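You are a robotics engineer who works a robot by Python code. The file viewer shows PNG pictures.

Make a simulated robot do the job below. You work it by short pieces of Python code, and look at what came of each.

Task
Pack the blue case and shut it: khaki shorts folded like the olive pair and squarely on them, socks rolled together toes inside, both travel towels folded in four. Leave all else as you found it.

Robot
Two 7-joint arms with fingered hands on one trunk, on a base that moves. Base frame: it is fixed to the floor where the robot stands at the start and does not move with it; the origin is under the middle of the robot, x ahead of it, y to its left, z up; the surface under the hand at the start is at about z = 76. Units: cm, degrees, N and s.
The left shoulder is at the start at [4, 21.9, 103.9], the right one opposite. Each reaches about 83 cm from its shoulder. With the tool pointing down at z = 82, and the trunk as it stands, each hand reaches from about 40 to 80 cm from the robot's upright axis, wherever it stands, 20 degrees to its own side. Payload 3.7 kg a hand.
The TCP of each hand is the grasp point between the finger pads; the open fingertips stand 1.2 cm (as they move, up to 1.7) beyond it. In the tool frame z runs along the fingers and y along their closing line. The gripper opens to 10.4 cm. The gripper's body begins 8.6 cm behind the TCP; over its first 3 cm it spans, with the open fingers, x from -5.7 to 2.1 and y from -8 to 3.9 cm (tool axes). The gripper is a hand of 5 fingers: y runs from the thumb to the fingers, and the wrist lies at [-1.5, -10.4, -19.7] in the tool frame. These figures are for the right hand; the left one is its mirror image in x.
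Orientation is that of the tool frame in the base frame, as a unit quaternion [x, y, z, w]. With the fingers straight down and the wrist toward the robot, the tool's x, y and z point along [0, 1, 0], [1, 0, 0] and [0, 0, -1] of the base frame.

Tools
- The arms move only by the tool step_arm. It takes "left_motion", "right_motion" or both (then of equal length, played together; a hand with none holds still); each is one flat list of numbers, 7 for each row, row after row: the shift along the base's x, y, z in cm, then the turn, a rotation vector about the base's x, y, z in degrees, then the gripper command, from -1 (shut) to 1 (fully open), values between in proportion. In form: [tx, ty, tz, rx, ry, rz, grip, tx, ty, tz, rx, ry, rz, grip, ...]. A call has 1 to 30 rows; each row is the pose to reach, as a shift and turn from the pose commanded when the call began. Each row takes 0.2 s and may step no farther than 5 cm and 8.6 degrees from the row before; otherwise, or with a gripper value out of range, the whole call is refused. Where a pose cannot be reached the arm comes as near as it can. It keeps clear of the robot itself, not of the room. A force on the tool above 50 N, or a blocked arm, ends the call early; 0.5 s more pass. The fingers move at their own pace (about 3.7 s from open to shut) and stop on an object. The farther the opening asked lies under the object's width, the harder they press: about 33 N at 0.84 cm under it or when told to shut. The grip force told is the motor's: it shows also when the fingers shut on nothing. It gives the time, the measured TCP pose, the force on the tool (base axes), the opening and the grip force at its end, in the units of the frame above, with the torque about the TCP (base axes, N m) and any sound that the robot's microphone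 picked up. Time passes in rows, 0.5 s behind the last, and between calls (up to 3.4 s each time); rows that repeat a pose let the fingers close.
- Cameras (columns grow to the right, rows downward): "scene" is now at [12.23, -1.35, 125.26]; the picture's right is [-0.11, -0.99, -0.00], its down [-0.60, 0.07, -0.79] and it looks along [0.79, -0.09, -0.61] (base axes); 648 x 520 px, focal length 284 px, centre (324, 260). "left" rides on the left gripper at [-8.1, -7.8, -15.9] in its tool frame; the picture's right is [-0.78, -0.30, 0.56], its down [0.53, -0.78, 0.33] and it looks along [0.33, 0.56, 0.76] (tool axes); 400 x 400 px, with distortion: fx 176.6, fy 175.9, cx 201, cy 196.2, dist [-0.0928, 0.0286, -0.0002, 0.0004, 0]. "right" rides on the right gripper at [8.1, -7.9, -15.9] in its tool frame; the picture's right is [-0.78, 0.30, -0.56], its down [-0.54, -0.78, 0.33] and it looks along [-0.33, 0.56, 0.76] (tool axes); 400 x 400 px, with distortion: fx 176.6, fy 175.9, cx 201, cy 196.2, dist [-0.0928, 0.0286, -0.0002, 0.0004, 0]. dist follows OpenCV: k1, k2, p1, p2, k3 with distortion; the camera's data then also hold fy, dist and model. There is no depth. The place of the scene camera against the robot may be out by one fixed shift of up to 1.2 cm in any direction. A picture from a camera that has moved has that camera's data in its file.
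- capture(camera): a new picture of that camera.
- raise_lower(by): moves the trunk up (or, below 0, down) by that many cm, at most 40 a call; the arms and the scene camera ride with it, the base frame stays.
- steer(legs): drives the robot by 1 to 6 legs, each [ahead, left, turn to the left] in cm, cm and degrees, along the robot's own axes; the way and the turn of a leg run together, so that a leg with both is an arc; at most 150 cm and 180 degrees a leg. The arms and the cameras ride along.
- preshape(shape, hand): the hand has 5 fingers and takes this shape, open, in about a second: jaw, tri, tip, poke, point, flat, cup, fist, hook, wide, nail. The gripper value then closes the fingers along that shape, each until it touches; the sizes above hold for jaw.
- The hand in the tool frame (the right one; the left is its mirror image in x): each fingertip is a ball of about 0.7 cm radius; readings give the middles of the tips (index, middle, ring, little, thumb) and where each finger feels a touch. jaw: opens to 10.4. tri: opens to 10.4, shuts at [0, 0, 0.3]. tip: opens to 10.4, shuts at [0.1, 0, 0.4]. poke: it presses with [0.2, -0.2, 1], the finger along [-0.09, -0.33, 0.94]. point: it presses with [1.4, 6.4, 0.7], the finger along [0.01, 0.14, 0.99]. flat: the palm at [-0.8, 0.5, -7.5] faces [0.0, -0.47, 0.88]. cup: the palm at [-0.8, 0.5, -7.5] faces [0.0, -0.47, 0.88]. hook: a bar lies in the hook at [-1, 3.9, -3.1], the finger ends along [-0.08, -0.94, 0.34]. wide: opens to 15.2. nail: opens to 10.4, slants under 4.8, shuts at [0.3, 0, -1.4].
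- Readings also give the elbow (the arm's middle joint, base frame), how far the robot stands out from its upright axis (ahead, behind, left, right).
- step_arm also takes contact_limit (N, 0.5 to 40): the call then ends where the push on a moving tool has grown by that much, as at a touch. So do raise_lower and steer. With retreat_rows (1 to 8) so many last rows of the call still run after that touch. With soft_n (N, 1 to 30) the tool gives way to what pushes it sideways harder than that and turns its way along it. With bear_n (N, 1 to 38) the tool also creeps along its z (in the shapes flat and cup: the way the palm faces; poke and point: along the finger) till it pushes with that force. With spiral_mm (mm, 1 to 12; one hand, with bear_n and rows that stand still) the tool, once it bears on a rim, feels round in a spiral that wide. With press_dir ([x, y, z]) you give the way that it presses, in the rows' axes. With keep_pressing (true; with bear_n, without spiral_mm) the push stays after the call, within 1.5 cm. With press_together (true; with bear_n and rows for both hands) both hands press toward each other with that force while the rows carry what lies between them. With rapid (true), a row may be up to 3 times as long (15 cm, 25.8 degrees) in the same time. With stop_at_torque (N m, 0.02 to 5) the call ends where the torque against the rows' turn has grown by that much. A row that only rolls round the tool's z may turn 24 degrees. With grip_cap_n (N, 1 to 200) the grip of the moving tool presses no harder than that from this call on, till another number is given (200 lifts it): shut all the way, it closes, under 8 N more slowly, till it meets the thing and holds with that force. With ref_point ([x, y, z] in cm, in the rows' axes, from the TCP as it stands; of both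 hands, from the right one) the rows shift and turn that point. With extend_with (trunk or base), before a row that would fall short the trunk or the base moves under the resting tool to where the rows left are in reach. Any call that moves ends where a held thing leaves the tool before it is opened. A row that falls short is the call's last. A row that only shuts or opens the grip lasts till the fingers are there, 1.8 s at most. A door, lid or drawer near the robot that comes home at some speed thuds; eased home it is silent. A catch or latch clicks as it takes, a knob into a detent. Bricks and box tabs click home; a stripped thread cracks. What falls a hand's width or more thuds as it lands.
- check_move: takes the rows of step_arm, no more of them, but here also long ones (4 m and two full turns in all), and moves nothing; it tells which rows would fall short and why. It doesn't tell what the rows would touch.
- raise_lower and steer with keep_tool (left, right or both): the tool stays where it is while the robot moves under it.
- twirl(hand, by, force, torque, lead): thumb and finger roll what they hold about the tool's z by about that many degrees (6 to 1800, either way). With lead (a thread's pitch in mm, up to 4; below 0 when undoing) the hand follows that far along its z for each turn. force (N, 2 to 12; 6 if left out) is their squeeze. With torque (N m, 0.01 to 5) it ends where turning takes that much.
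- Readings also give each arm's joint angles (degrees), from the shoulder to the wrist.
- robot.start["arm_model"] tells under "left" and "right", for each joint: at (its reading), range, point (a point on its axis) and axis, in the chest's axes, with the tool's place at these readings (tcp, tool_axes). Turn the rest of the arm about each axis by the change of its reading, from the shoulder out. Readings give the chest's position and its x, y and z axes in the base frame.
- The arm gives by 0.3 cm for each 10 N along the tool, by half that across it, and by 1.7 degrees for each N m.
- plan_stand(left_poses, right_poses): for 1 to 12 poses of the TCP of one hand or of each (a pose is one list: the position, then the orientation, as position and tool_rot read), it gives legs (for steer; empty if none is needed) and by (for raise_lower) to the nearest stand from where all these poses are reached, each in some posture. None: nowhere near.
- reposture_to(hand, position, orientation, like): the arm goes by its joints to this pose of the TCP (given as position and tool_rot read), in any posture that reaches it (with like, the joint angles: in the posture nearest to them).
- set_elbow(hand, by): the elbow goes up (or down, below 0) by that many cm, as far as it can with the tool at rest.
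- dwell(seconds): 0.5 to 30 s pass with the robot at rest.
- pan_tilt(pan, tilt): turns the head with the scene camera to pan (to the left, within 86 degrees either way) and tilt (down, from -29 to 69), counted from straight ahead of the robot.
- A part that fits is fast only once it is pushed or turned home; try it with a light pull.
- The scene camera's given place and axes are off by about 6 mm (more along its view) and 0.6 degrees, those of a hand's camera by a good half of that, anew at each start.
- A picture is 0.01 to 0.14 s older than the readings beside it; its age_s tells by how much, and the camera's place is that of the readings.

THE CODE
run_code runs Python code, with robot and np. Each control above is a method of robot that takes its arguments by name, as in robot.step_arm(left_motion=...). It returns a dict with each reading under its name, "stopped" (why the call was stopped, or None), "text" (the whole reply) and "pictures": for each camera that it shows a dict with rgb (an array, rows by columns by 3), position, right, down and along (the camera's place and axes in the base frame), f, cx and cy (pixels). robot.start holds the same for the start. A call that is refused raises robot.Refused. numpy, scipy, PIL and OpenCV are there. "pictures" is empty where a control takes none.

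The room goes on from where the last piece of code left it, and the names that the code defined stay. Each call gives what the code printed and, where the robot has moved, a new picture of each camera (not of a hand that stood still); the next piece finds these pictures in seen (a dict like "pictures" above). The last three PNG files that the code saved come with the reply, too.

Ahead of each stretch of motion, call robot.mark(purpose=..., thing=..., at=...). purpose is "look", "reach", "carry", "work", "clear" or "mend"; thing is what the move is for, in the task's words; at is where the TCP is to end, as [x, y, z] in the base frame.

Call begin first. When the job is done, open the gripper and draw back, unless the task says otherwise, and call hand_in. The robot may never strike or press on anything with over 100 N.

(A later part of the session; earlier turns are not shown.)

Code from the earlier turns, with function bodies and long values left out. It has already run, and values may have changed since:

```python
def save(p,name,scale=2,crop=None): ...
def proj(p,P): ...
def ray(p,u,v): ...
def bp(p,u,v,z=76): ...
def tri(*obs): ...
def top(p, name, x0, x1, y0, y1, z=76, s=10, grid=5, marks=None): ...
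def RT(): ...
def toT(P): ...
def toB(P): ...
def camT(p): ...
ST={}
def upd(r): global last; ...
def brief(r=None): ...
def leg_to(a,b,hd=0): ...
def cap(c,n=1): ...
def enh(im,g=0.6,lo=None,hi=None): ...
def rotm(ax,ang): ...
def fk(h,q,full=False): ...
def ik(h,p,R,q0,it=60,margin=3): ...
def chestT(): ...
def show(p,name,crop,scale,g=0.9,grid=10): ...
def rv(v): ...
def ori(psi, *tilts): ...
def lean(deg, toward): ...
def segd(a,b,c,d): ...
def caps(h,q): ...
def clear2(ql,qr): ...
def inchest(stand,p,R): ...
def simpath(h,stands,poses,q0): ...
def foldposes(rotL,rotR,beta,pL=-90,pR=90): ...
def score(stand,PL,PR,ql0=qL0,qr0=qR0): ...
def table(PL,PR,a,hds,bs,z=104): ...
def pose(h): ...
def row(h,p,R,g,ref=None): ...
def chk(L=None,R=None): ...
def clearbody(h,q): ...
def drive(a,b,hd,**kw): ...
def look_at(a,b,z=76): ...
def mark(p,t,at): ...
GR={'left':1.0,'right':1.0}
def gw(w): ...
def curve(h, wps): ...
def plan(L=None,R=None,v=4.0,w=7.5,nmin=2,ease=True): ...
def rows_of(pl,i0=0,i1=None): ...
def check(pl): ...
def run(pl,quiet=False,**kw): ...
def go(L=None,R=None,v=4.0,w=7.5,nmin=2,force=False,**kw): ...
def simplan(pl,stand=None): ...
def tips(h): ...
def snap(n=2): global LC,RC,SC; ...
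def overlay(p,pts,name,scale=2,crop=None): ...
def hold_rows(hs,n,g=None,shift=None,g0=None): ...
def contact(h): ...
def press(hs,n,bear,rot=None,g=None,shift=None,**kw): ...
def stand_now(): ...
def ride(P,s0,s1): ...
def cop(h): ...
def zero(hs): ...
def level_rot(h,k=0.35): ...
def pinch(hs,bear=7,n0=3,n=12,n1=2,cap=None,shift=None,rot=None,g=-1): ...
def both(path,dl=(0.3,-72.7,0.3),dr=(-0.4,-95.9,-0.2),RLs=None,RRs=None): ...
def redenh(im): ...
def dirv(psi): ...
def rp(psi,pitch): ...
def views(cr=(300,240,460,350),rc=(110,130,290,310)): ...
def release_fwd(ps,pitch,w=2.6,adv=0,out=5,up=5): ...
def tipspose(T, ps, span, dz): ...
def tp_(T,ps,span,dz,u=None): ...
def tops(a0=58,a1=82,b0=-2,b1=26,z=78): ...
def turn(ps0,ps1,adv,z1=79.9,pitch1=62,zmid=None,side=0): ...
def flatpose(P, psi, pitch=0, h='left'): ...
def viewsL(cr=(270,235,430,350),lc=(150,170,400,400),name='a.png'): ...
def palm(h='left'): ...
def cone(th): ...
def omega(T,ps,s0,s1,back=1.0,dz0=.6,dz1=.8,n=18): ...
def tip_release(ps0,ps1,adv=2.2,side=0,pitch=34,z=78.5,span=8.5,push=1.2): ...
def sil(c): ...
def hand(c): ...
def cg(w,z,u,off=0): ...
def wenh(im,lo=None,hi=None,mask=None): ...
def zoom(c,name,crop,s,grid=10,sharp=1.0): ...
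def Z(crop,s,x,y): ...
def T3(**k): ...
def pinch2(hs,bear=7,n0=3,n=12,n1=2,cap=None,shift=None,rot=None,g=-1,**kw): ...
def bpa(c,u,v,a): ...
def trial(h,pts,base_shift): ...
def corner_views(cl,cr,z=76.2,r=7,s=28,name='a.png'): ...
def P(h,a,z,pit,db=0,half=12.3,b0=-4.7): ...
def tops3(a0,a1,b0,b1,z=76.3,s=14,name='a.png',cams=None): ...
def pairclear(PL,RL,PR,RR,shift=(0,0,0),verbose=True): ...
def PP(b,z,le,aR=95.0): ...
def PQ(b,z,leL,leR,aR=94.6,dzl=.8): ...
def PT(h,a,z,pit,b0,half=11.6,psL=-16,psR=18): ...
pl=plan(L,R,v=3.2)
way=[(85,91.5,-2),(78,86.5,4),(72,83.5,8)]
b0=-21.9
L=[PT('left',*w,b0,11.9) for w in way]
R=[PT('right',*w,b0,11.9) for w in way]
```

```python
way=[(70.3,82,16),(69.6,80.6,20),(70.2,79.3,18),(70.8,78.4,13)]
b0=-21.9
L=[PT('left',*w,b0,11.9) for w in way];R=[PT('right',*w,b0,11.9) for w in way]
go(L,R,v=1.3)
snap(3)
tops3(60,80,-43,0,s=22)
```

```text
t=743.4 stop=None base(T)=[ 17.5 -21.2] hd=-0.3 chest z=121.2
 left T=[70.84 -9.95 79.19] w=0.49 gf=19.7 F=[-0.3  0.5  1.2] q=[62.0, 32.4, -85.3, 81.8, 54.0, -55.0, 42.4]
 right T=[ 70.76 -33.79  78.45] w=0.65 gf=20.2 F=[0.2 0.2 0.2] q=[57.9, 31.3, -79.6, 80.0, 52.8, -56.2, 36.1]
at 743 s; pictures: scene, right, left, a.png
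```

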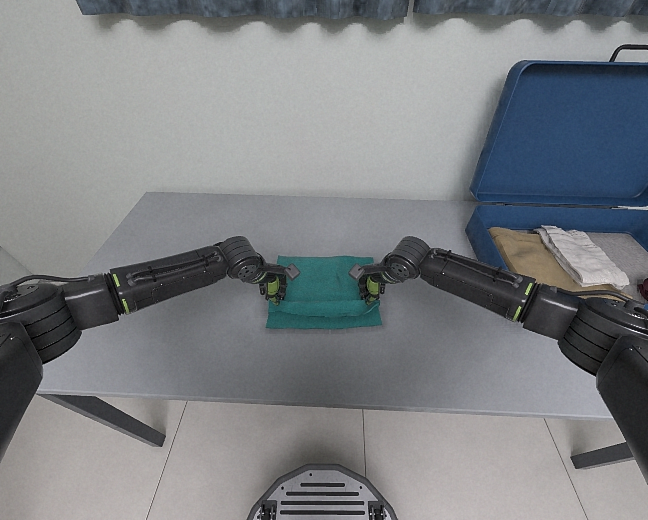

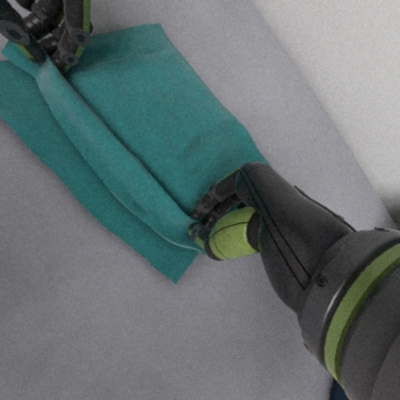

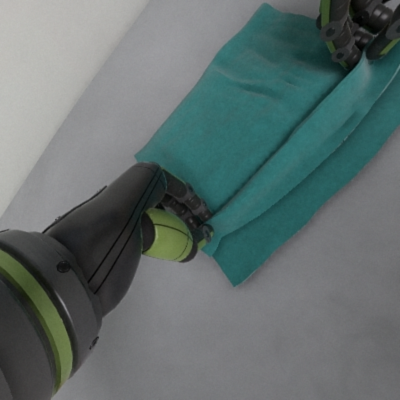

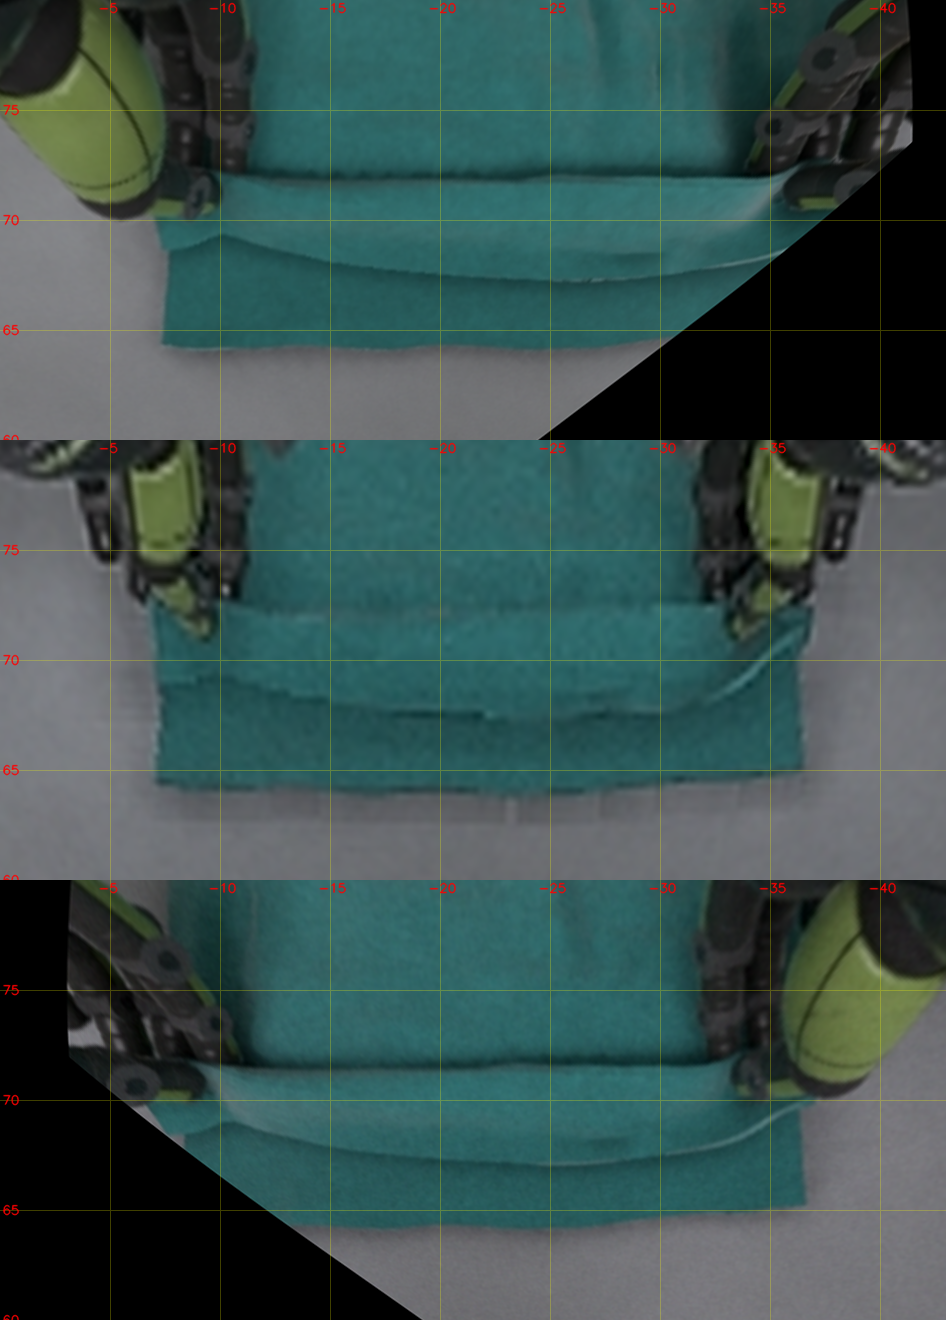

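```python
mark('clear','teal travel towel',(66,-10,88))
g=gw(3.6)
pl_,Rl=pose('left');pr_,Rr=pose('right')
L=[(pl_+[0,0,.1],None,-0.7,.25),(pl_+[-.2,0,.8],None,g,.5),(pl_+[-1,.5,5],None,g,.75),((62,-8,93),ori(-6),g,1)]
R=[(pr_+[0,0,.1],None,-0.7,.25),(pr_+[-.2,0,.8],None,g,.5),(pr_+[0,-.5,5],None,g,.75),((74,-35,93),ori(45),g,1)]
go(L,R,nmin=11)
snap(3)
top(SC,'b.png',52,100,-45,1,z=76.4,s=18)
tops3(60,80,-43,0,s=22,cams=(LC,RC))
```

```text
t=747.1 stop=None base(T)=[ 17.5 -21.2] hd=-0.3 chest z=121.2
 left T=[61.99 -7.98 93.03] w=3.69 gf=0.1 F=[-0.5  0.7 -0.1] q=[67.0, 48.3, -81.7, 126.1, 36.7, -80.0, 73.5]
 right T=[ 74.02 -35.04  92.95] w=3.61 gf=0.0 F=[ 0.1  0.3 -0.5] q=[68.6, 40.2, -73.3, 87.7, 74.3, -54.6, -0.5]
at 747 s; pictures: scene, right, left, b.png, a.png
```

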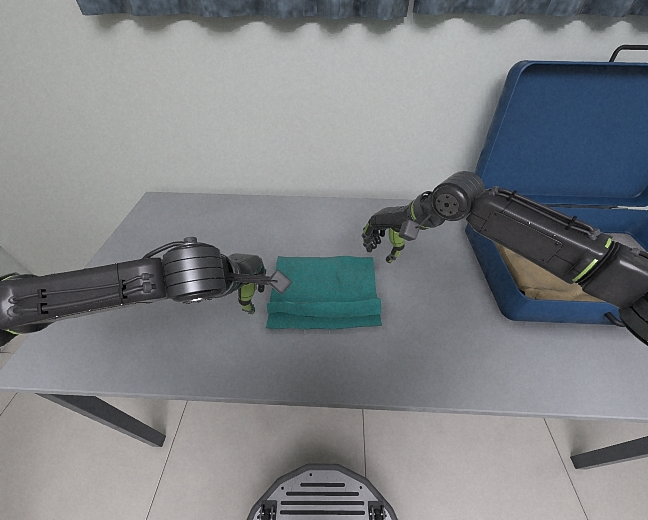

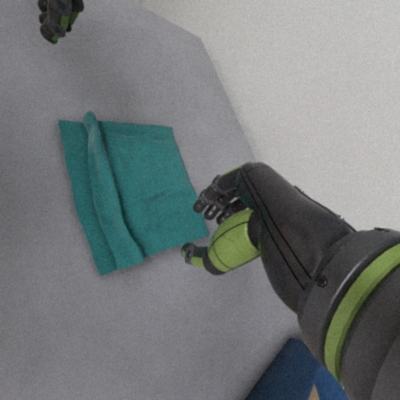

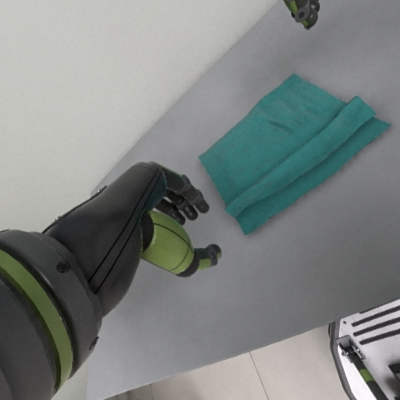

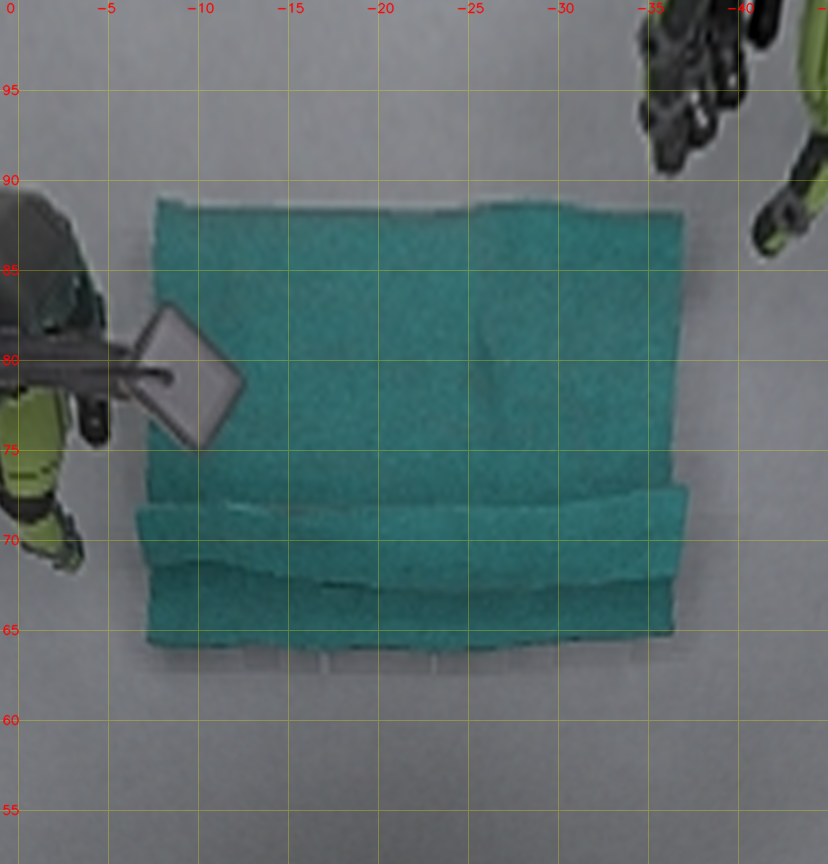

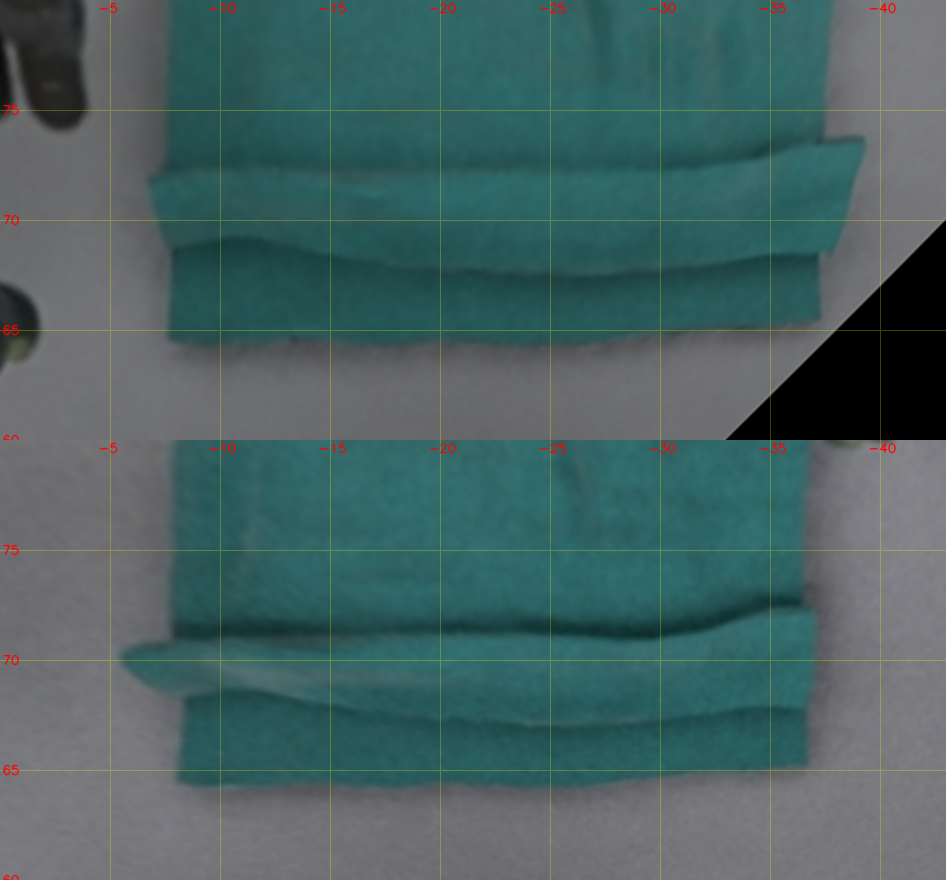

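```python
mark('mend','teal travel towel: smooth the ridge',(71.8,-12,78.2))
gl,gr=gw(3.1),gw(3.7)
L=[((71,-11.5,84),ori(-14),gl),((71.8,-12.05,80.8),ori(-14),gl)]
R=[((71.4,-32.2,84),ori(16),gr),((71.2,-31.9,80.0),ori(14),gr)]
pl=plan(L,R);simplan(pl)
go(L,R)
snap(3)
corner_views((70,-12),(70,-32),z=76.6,s=34)
```

```text
clear [13, 9, 6, 4, 2, 2]
[ 60.  33. -87.  90.  33. -55.  60.] [ 54.  33. -79.  90.  30. -56.  54.]
t=749.2 stop=None base(T)=[ 17.5 -21.2] hd=-0.3 chest z=121.3
 left T=[ 71.75 -12.08  80.73] w=3.0 gf=0.1 F=[-0.6  0.3  0.1] q=[60.7, 33.0, -87.2, 90.6, 32.8, -54.3, 60.2]
 right T=[ 71.2  -31.87  79.93] w=3.65 gf=0.1 F=[-0.   0.1 -0.3] q=[53.2, 32.4, -78.1, 90.7, 29.3, -56.5, 53.9]
at 749 s; pictures: scene, right, left, a.png
```

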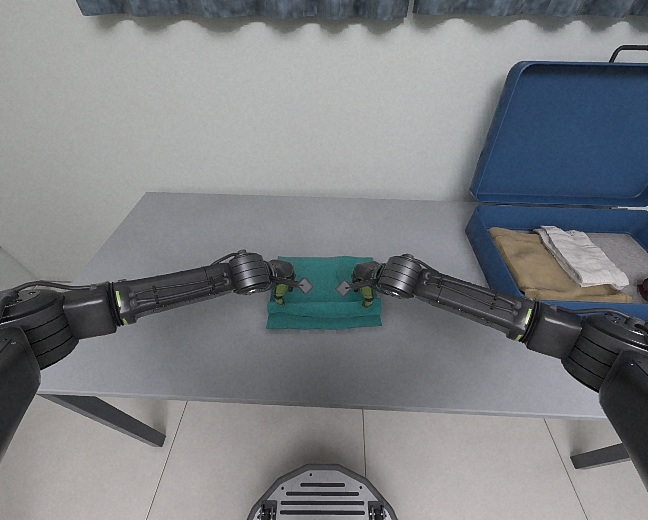

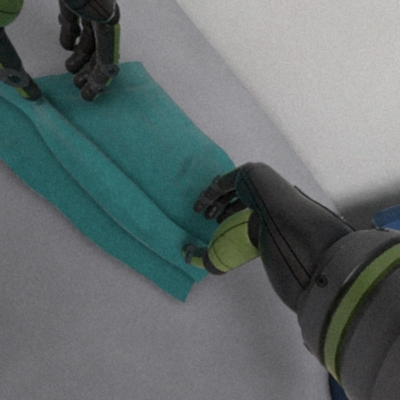

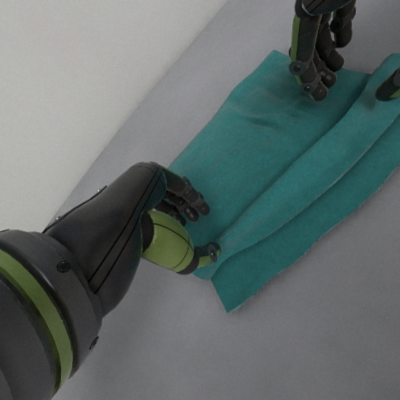

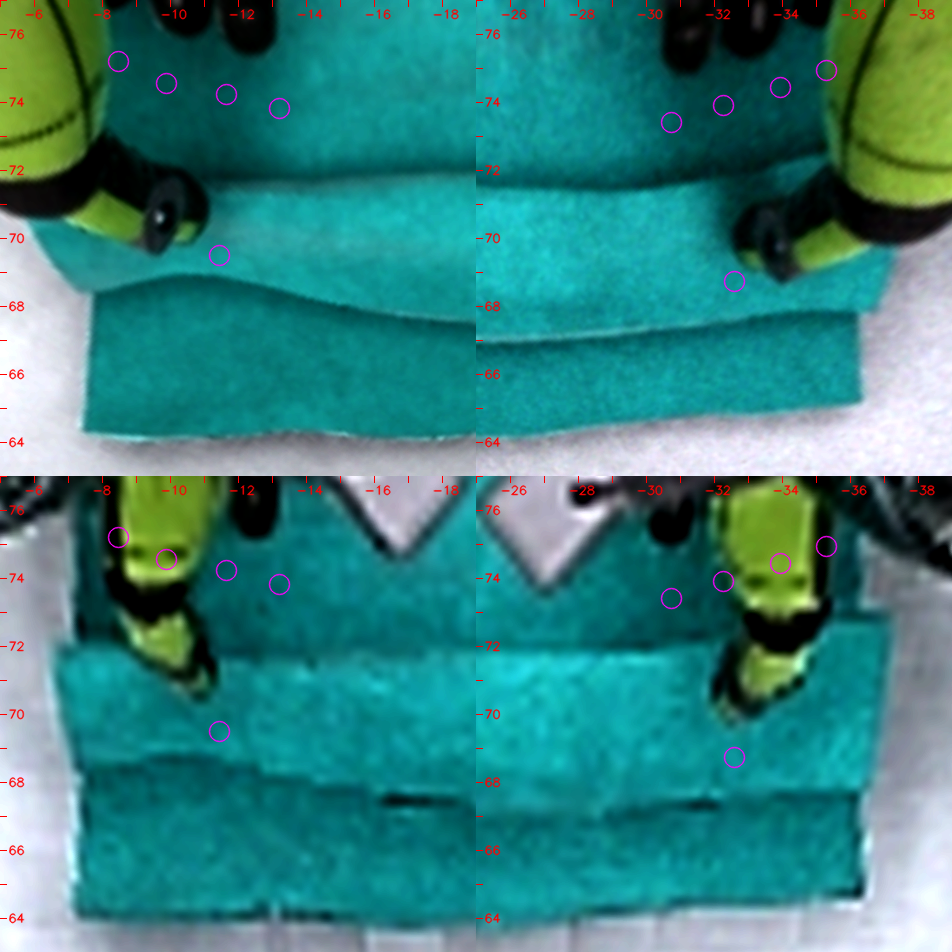

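```python
go([((71.9,-12.1,78.5),None,None)],[((71.2,-31.9,77.7),None,None)],v=1.2)
zero(['left','right'])
press(['left','right'],4,4)
print(cop('left'),cop('right'))
snap(2)
corner_views((70,-12),(70,-32),z=76.6,s=34)
```

```text
t=750.0 stop=None base(T)=[ 17.5 -21.2] hd=-0.3 chest z=121.3
 left T=[ 71.87 -12.11  78.6 ] w=2.96 gf=0.0 F=[-0.3  0.3  0.6] q=[58.6, 31.7, -87.4, 87.4, 31.0, -51.8, 60.3]
 right T=[ 71.2  -31.89  77.77] w=3.65 gf=0.0 F=[-0.3  0.   0. ] q=[51.3, 31.3, -78.4, 87.6, 27.5, -53.8, 53.9]
t=751.3 stop=None base(T)=[ 17.5 -21.2] hd=-0.3 chest z=121.3
 left T=[ 71.92 -12.12  78.3 ] w=2.96 gf=0.1 F=[-0.3  0.7  2.9] q=[58.3, 31.5, -87.4, 86.7, 30.8, -51.4, 60.2]
 right T=[ 71.22 -31.87  77.39] w=3.61 gf=0.1 F=[-0.3 -0.5  3.5] q=[50.9, 31.0, -78.4, 86.9, 27.0, -53.2, 53.8]
left F=[-0.3  0.7  2.9] centre(a,b)=(1.7,-2.0) []
right F=[-0.3 -0.5  3.5] centre(a,b)=(0.9,-0.9) []
(np.float64(0.9561411155502704), np.float64(2.3022542041267053)) (np.float64(-1.1095313159280253), np.float64(3.4989984306748094))
at 751 s; pictures: scene, right, left, a.png
```

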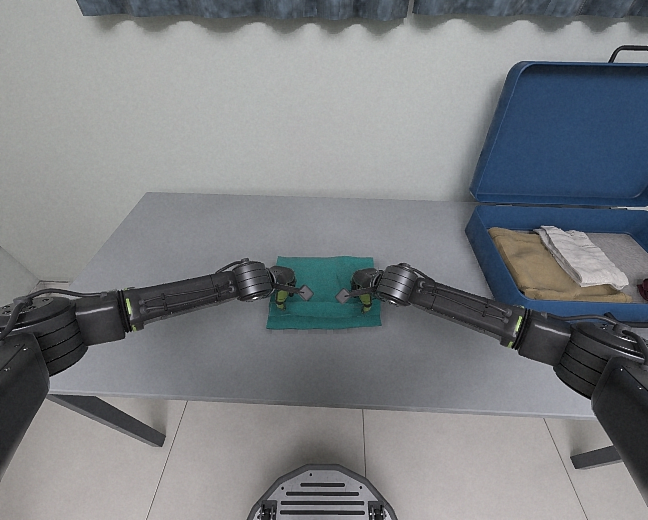

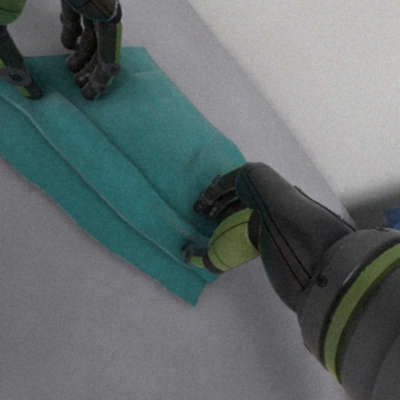

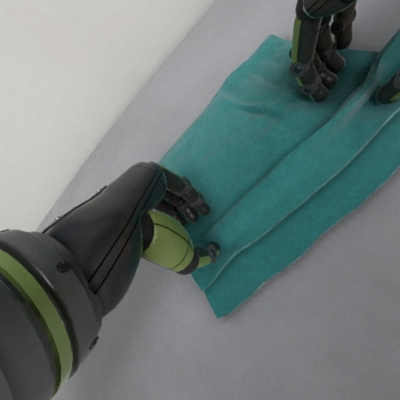

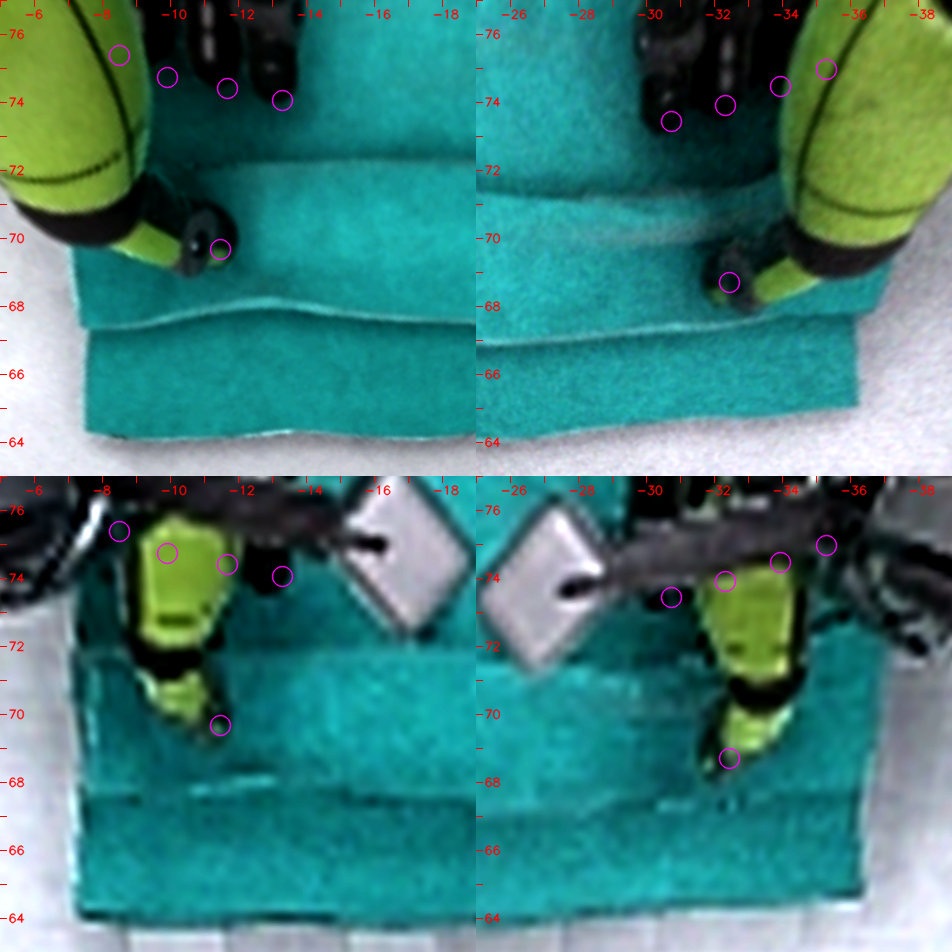

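```python
press(['left','right'],8,4,g={'left':gw(5.9),'right':gw(5.8)},shift={'left':(-1.45,0,0),'right':(-1.05,0,0)},rot={'left':lean(-1.2,-14)})
snap(3)
corner_views((70,-12),(70,-32),z=76.6,s=34)
tops3(60,80,-43,0,s=22,cams=(LC,RC),name='b.png')
```

```text
t=753.4 stop=None base(T)=[ 17.5 -21.2] hd=-0.3 chest z=121.3
 left T=[ 70.45 -12.07  78.15] w=5.78 gf=17.8 F=[-0.5  0.7  4.2] q=[56.4, 33.0, -87.1, 90.7, 26.4, -52.7, 63.2]
 right T=[ 70.22 -31.86  77.4 ] w=5.32 gf=12.6 F=[0.2 0.1 3.1] q=[49.9, 31.9, -78.3, 89.3, 25.7, -54.3, 55.1]
left F=[-0.5  0.7  4.2] centre(a,b)=(1.3,-1.8) []
right F=[0.2 0.1 3.1] centre(a,b)=(2.8,-0.5) []
at 754 s; pictures: scene, right, left, a.png, b.png
```

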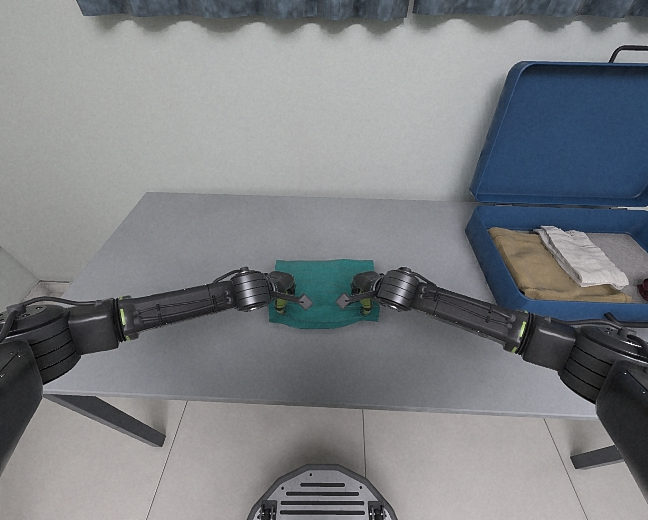

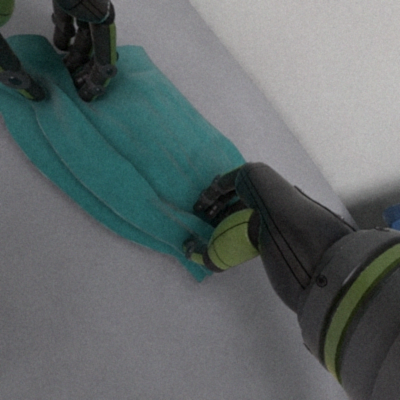

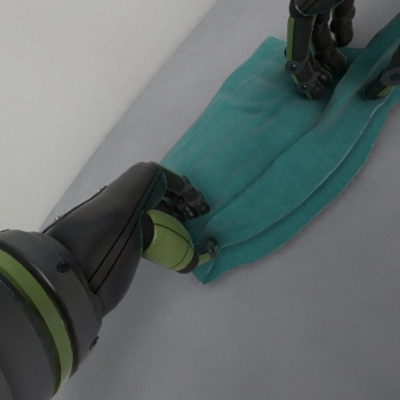

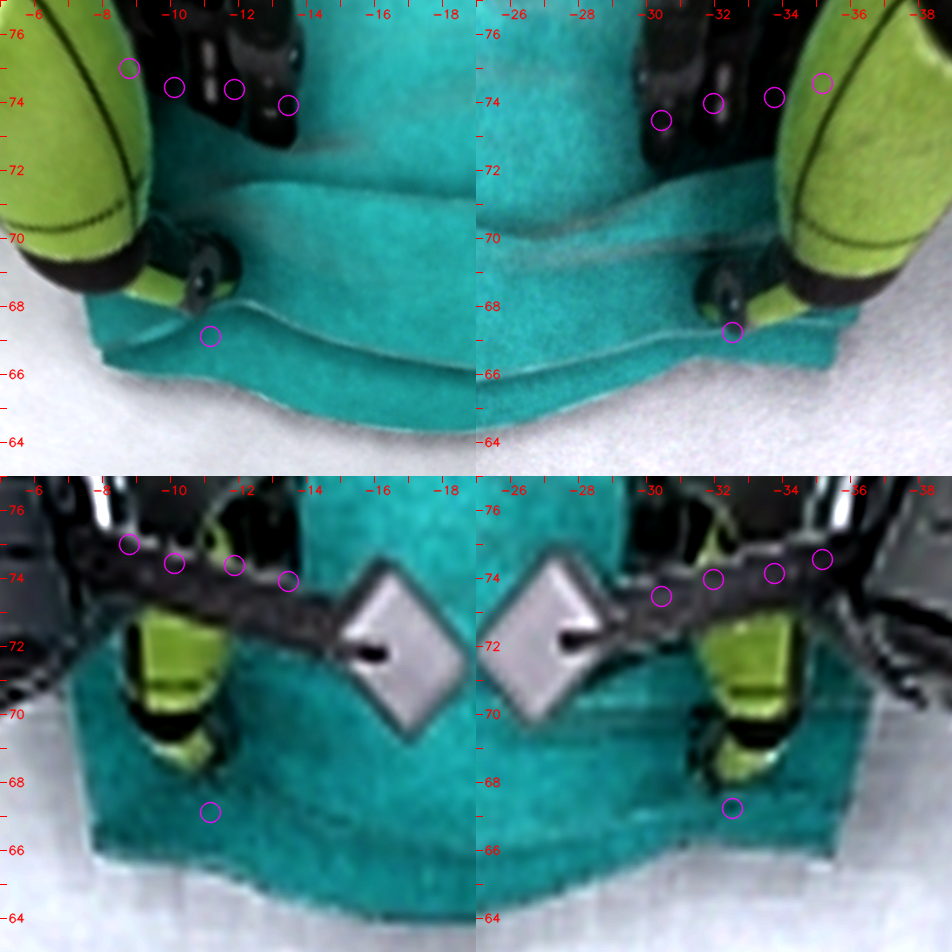

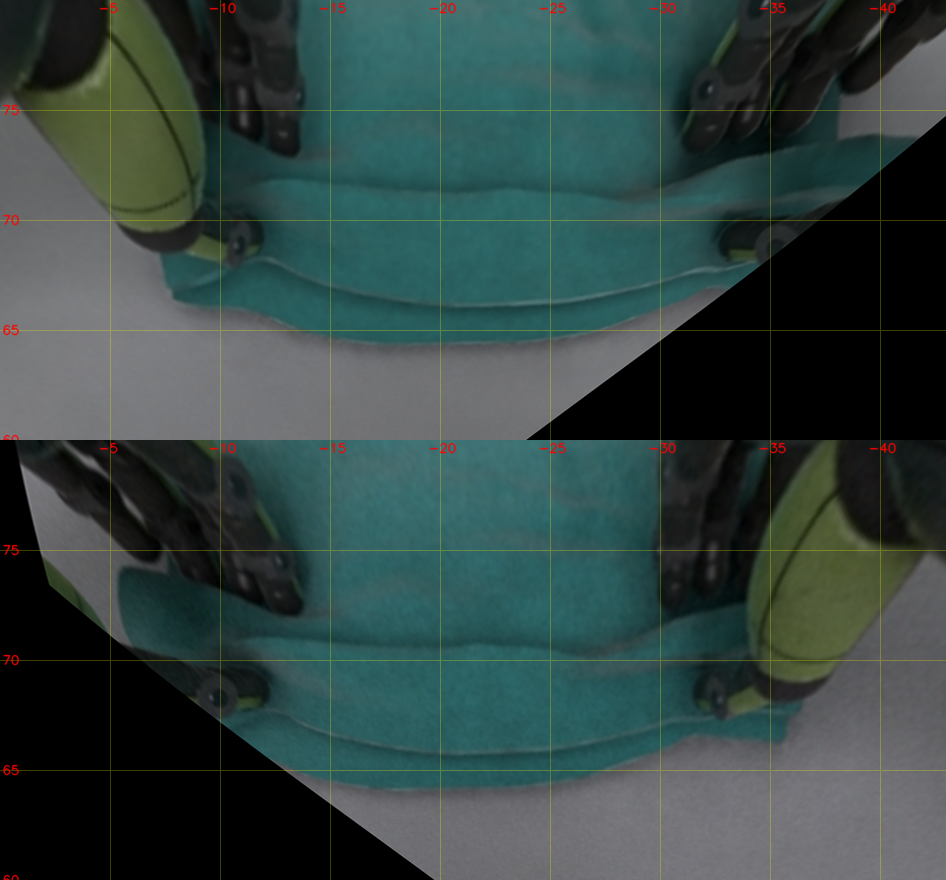

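```python
print(last['text'] if isinstance(last,dict) and 'text' in last else last)
r=upd(robot.dwell(seconds=0.5));brief();print(GR,ST['left_fingertips'],ST['right_fingertips'])
snap(3)
corner_views((70,-12),(70,-32),z=76.6,s=34)
```

```text
t: 753.4
left_position: [63.73, -32.36, 78.15]
left_tool_rot: [0.871, 0.492, 0.004, 0.009]
left_force: [-0.3, 0.8, 4.2]
left_torque: [-0.09, -0.03, -0.03]
left_width: 5.78
left_gripper_force: 17.8
left_shape: jaw
left_fingertips: [[-0.56, 3.69, 0.42], [1.11, 3.76, 0.37], [2.82, 3.4, 0.04], [4.25, 3.64, -1.24], [0.04, -3.46, 0.31]]
left_joint angles: [56.4, 33.0, -87.1, 90.7, 26.4, -52.7, 63.2]
left_elbow: [47.71, 1.81, 106.1]
right_position: [57.66, -51.2, 77.4]
right_tool_rot: [0.727, 0.687, 0.0, 0.004]
right_force: [0.2, 0.0, 3.1]
right_torque: [-0.04, -0.08, -0.01]
right_width: 5.32
right_gripper_force: 12.6
right_shape: jaw
right_fingertips: [[0.58, 3.46, 0.33], [-1.03, 3.58, 0.37], [-2.8, 3.34, 0.07], [-4.28, 3.39, -1.17], [0.06, -3.07, 0.23]]
right_joint angles: [49.9, 31.9, -78.3, 89.3, 25.7, -54.3, 55.1]
right_elbow: [23.7, -68.78, 103.71]
left joints allow a turn about the tool's z of: [30.0, -130.0]
right joints allow a turn about the tool's z of: [130.0, -40.0]
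trunk travel left (down, up): [-45.0, 2.2]
robot x, y, heading: [10.46, -25.42, -17.5]
stands out: [60.0, 31.0, 44.0, 44.0]
chest position: [10.71, -25.83, 121.3]
chest axes: [[0.9529, -0.3034, -0.0019], [0.3034, 0.9529, 0.0], [0.0019, -0.0006, 1.0]]
head pan, tilt: [0.0, 47.9]
t=754.7 stop=None base(T)=[ 17.5 -21.2] hd=-0.3 chest z=121.3
 left T=[ 70.5  -12.06  78.13] w=3.12 gf=0.6 F=[ 0.9 -0.   4.1] q=[56.4, 33.0, -87.1, 90.7, 26.3, -52.6, 63.2]
 right T=[ 70.23 -31.87  77.36] w=3.61 gf=0.4 F=[1.5 0.7 3.4] q=[49.8, 32.0, -78.2, 89.4, 25.6, -54.1, 55.1]
{'left': 0.13461538461538458, 'right': 0.11538461538461542} [[-0.55, 2.28, 0.4], [1.14, 2.4, 0.36], [2.77, 1.88, 0.03], [4.13, 2.01, -1.27], [0.02, -1.96, 0.24]] [[0.68, 2.44, 0.32], [-1.12, 2.54, 0.39], [-2.84, 2.08, 0.06], [-4.28, 2.2, -1.18], [0.07, -2.21, 0.2]]
at 755 s; pictures: scene, a.png
```

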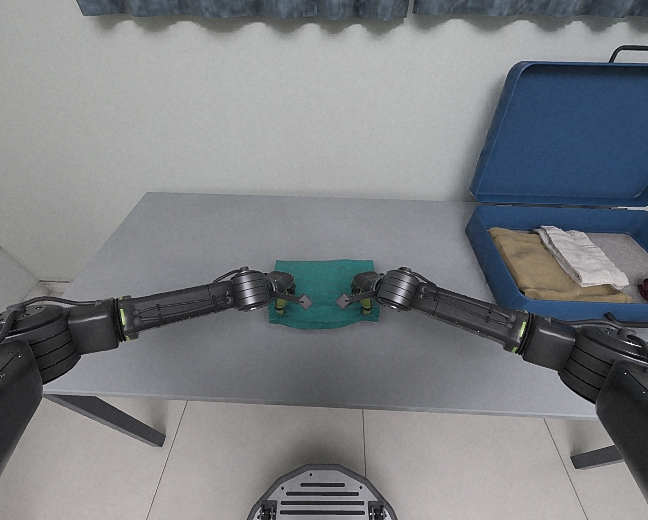

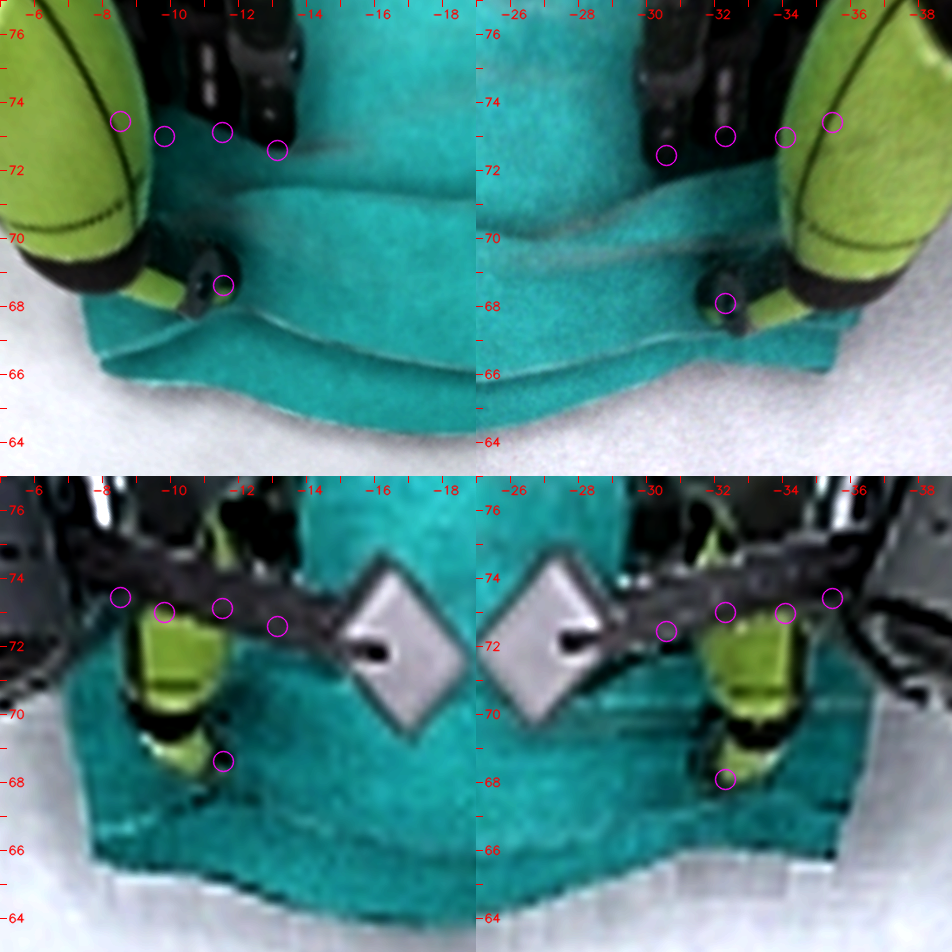

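```python
GR['left']=gw(3.1);GR['right']=gw(3.6)
mark('clear','teal travel towel',(62,-14,88))
g=gw(4.2)
pl_,Rl=pose('left');pr_,Rr=pose('right')
L=[(pl_+[0,0,1.5],None,GR['left'],.2),(pl_+[-1,.5,5],None,g,.5),((62,-12,89),ori(-6),g,1)]
R=[(pr_+[0,0,1.5],None,GR['right'],.2),(pr_+[0,-.5,5],None,g,.5),((76,-35,89),ori(50),g,1)]
pl=plan(L,R,nmin=6);simplan(pl)
go(L,R,nmin=6)
snap(3)
top(SC,'b.png',52,100,-45,1,z=76.4,s=18)
tops3(60,80,-43,0,s=22,cams=(LC,RC))
zoom(RC,'c.png',(20,90,220,330),4)
```

```text
clear [2, 2, 2, 3, 5, 6, 9, 12, 14]
[ 62.  40. -84. 120.  29. -81.  76.] [ 69.  36. -79.  76.  83. -48. -15.]
t=757.0 stop=None base(T)=[ 17.5 -21.2] hd=-0.3 chest z=121.2
 left T=[ 61.96 -12.    88.88] w=4.22 gf=0.0 F=[-0.3  0.6  0.3] q=[60.9, 40.3, -82.7, 121.0, 29.2, -80.8, 75.9]
 right T=[ 75.98 -35.07  88.83] w=4.14 gf=0.1 F=[-0.3  0.2 -0.4] q=[68.7, 36.1, -78.0, 76.7, 82.1, -49.4, -14.4]
at 757 s; pictures: scene, right, left, b.png, a.png, c.png
```

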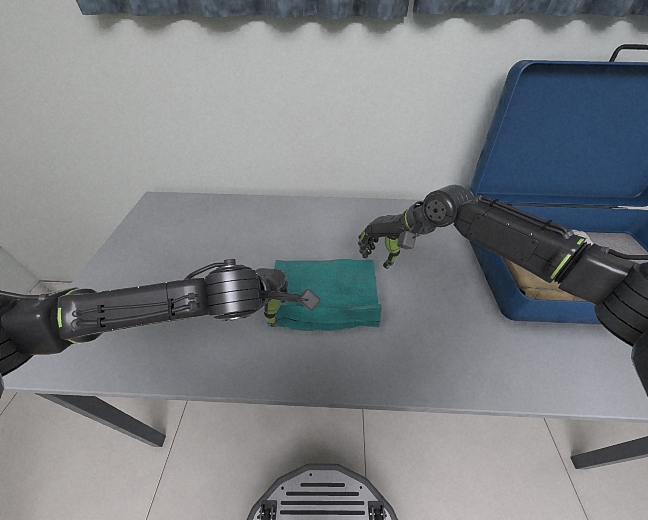

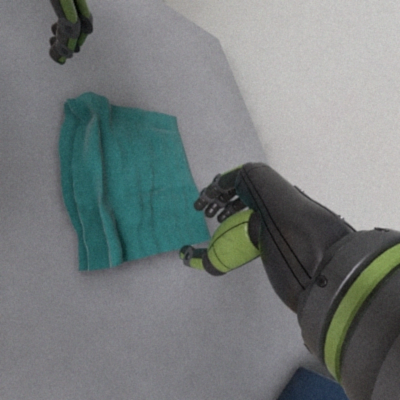

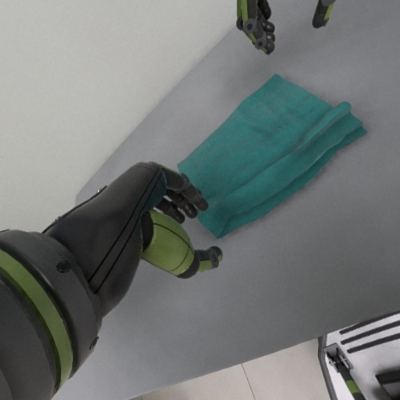

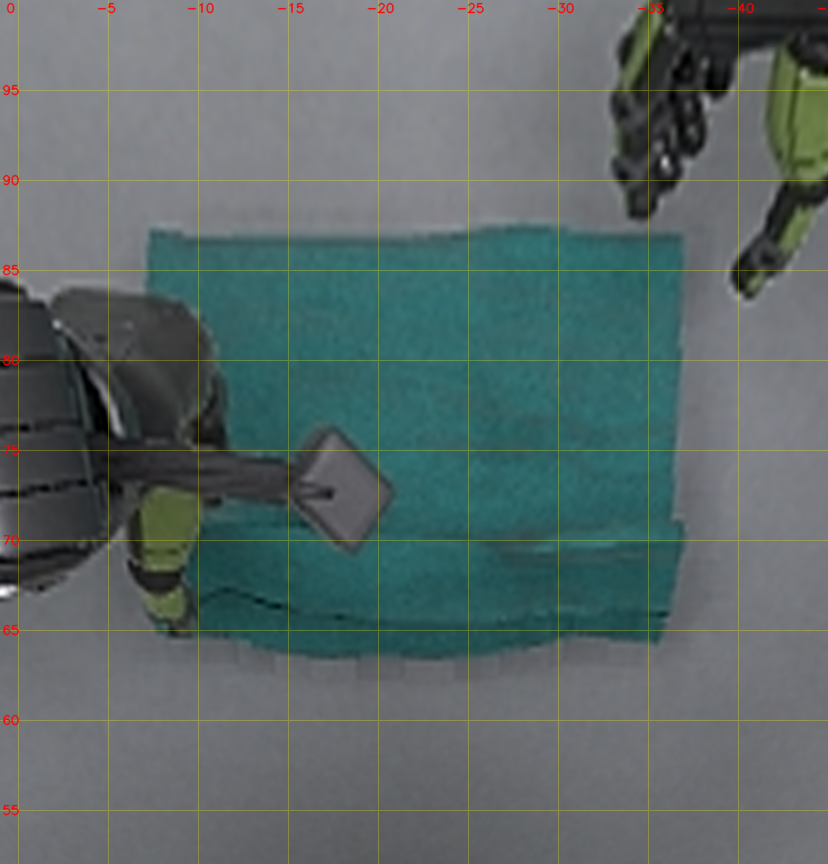

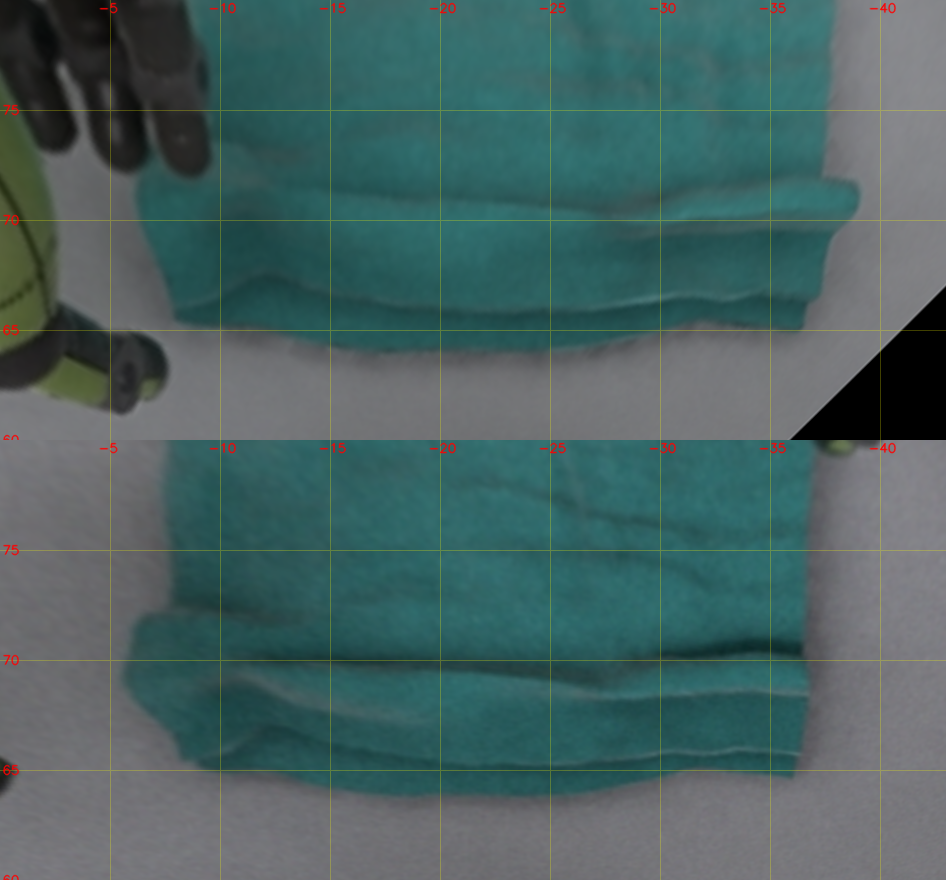

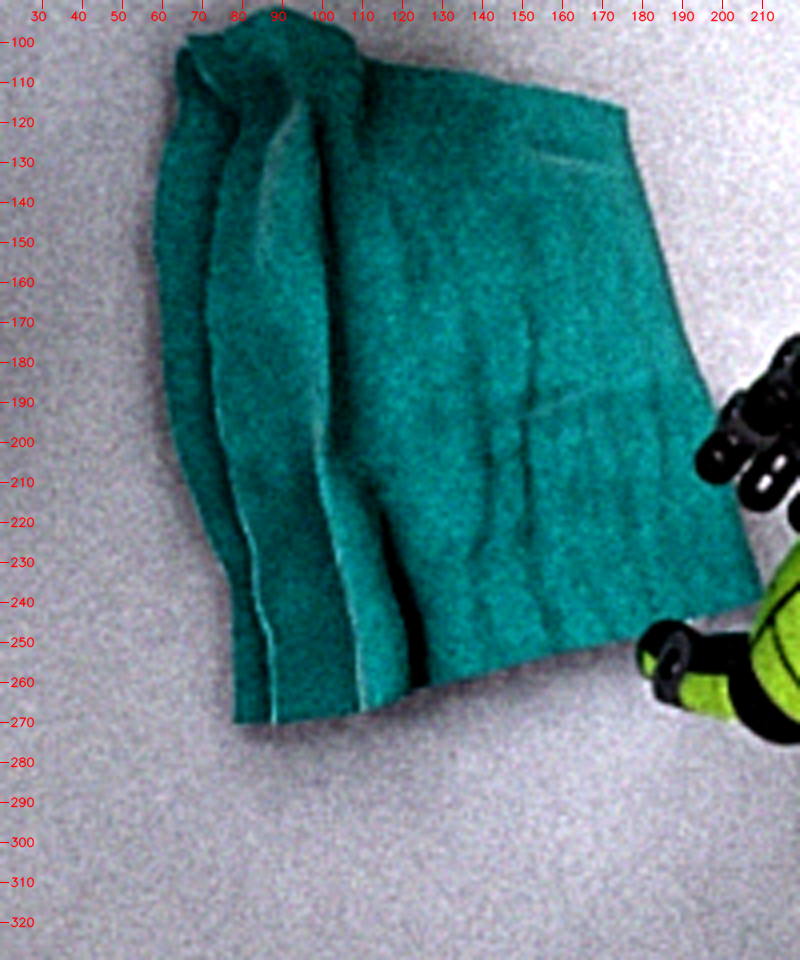

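```python
for dz in (-6,-10):
  for psR,le in ((80,0),(75,8),(70,10)):
    RR2=ori(psR,lean(le,180-10))
    print(dz,psR,le,*pairclear((66.9,-22.7,78),ori(-4),(84.5,-22.1,77.3),RR2,shift=(7,0,dz)))
# at the case (shifted into the present stand): base a=34 -> ahead 43.5 / 62
for dz in (-6,-10):
  for db,z,roll in ((-13,100,0),(-5,92,10),(7,85,25)):
    print(dz,db,*pairclear((17.5+43.5,-21.2+db,z),ori(-4,lean(roll,90)),(17.5+62,-21.2+db,z),ori(75,lean(8,170)),shift=(0,0,dz)))
```

```text
-6 80 0 [(5.8, 2, 4), (6.7, 4, 1), (7.8, 3, 4)] 0.0 0.0 [ 56.  19. -88. 109.  20. -88.  85.] [ 67.   5. -74.  35. 100. -59. -64.]
-6 75 8 [(2.8, 2, 4), (4.8, 3, 4), (7.3, 4, 1)] 0.0 0.0 [ 56.  19. -88. 109.  20. -88.  85.] [ 66.  13. -79.  54.  89. -47. -48.]
-6 70 10 [(1.4, 2, 4), (3.4, 3, 4), (7.0, 4, 1)] 0.0 0.0 [ 56.  19. -88. 109.  20. -88.  85.] [ 65.  16. -81.  60.  82. -42. -37.]
-10 80 0 [(5.9, 2, 4), (7.1, 4, 1), (7.9, 3, 4)] 0.0 0.0 [ 60.  19. -85. 113.  24. -93.  85.] [ 70.   9. -75.  43.  99. -61. -58.]
-10 75 8 [(2.8, 2, 4), (4.8, 3, 4), (7.5, 4, 1)] 0.0 0.0 [ 60.  19. -85. 113.  24. -93.  85.] [ 69.  16. -78.  59.  88. -50. -43.]
-10 70 10 [(1.4, 2, 4), (3.4, 3, 4), (7.1, 4, 1)] 0.0 0.0 [ 60.  19. -85. 113.  24. -93.  85.] [ 69.  18. -80.  65.  81. -45. -32.]
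-6 -13 [(4.1, 2, 4), (4.3, 4, 1), (6.1, 3, 4)] 0.0 0.0 [  80.   -5.  -73.   97.   43. -108.   82.] [ 85.  29. -71.  63. 100. -71. -48.]
-6 -5 [(5.1, 2, 4), (7.1, 3, 4), (9.1, 4, 1)] 0.0 0.0 [ 68.  17. -76. 116.  35. -94.  87.] [ 79.  21. -74.  61.  94. -61. -43.]
-6 7 [(6.9, 2, 4), (8.9, 3, 4), (10.1, 4, 4)] 0.0 0.0 [ 52.  50. -75. 125.  30. -58.  85.] [ 74.   1. -77.  43.  88. -52. -43.]
-10 -13 [(4.1, 2, 4), (4.2, 4, 1), (6.1, 3, 4)] 0.0 0.0 [  85.   -6.  -70.   95.   47. -110.   81.] [ 89.  28. -70.  61. 101. -74. -47.]
-10 -5 [(5.1, 2, 4), (7.1, 3, 4), (9.1, 4, 1)] 0.0 0.0 [ 72.  16. -72. 116.  41. -98.  86.] [ 82.  21. -73.  62.  95. -64. -42.]
-10 7 [(6.9, 2, 4), (8.9, 3, 4), (10.1, 4, 4)] 0.0 0.0 [ 57.  50. -72. 128.  37. -63.  84.] [ 78.   2. -77.  47.  89. -55. -40.]
at 757 s; pictures: none, as the robot has not moved
```

```python
mark('reach','teal travel towel, middle of both edges',(66.9,-22.7,78.3))
drive(25.5,-22,0)
upd(robot.raise_lower(by=-6));brief()
L=[((66.9,-22.9,80.6),ori(-12),gw(3.5))]
R=[((85,-24,82.5),ori(76),gw(4.2)),((85,-22.1,81),ori(80),gw(4.2))]
pl=plan(L,R,v=3);print(check(pl));simplan(pl)
go(L,R,v=3)
snap(3)
corner_views((67,-22.5),(85,-22),z=76.5,s=34)
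```

```text
t=758.7 stop=None base(T)=[ 25.7 -22.5] hd=0.0 chest z=121.2
 left T=[ 69.84 -12.66  88.85] w=4.22 gf=0.1 F=[-0.7  0.8  0.2] q=[60.8, 40.1, -82.7, 121.1, 29.0, -81.3, 76.4]
 right T=[ 83.97 -35.63  88.75] w=4.14 gf=0.0 F=[-0.2  0.  -0.4] q=[68.5, 36.3, -78.0, 77.1, 81.9, -49.3, -14.2]
t=760.0 stop=None base(T)=[ 25.7 -22.5] hd=-0.1 chest z=115.2
 left T=[ 69.83 -12.69  82.9 ] w=4.22 gf=0.0 F=[-0.3  0.6  0.7] q=[60.9, 40.0, -82.7, 120.9, 29.1, -81.2, 76.3]
 right T=[ 83.92 -35.66  82.86] w=4.14 gf=0.1 F=[-0.2  0.  -0.5] q=[68.6, 36.2, -78.0, 76.8, 82.0, -49.2, -14.4]
(6, 'every row is in reach')
clear [13, 11, 10, 9, 7, 6]
[ 59.  23. -87. 115.  24. -86.  79.] [ 70.   9. -75.  44.  98. -60. -56.]
t=762.2 stop=None base(T)=[ 25.7 -22.5] hd=-0.1 chest z=115.2
 left T=[ 66.87 -22.83  80.51] w=3.53 gf=0.0 F=[-0.3  0.6  0.3] q=[58.5, 23.2, -87.1, 115.2, 23.3, -85.7, 78.6]
 right T=[ 84.99 -22.08  80.86] w=4.14 gf=0.1 F=[-0.3  0.  -0.6] q=[69.0, 8.5, -72.8, 44.1, 95.7, -60.8, -55.7]
at 762 s; pictures: scene, right, left, a.png
```

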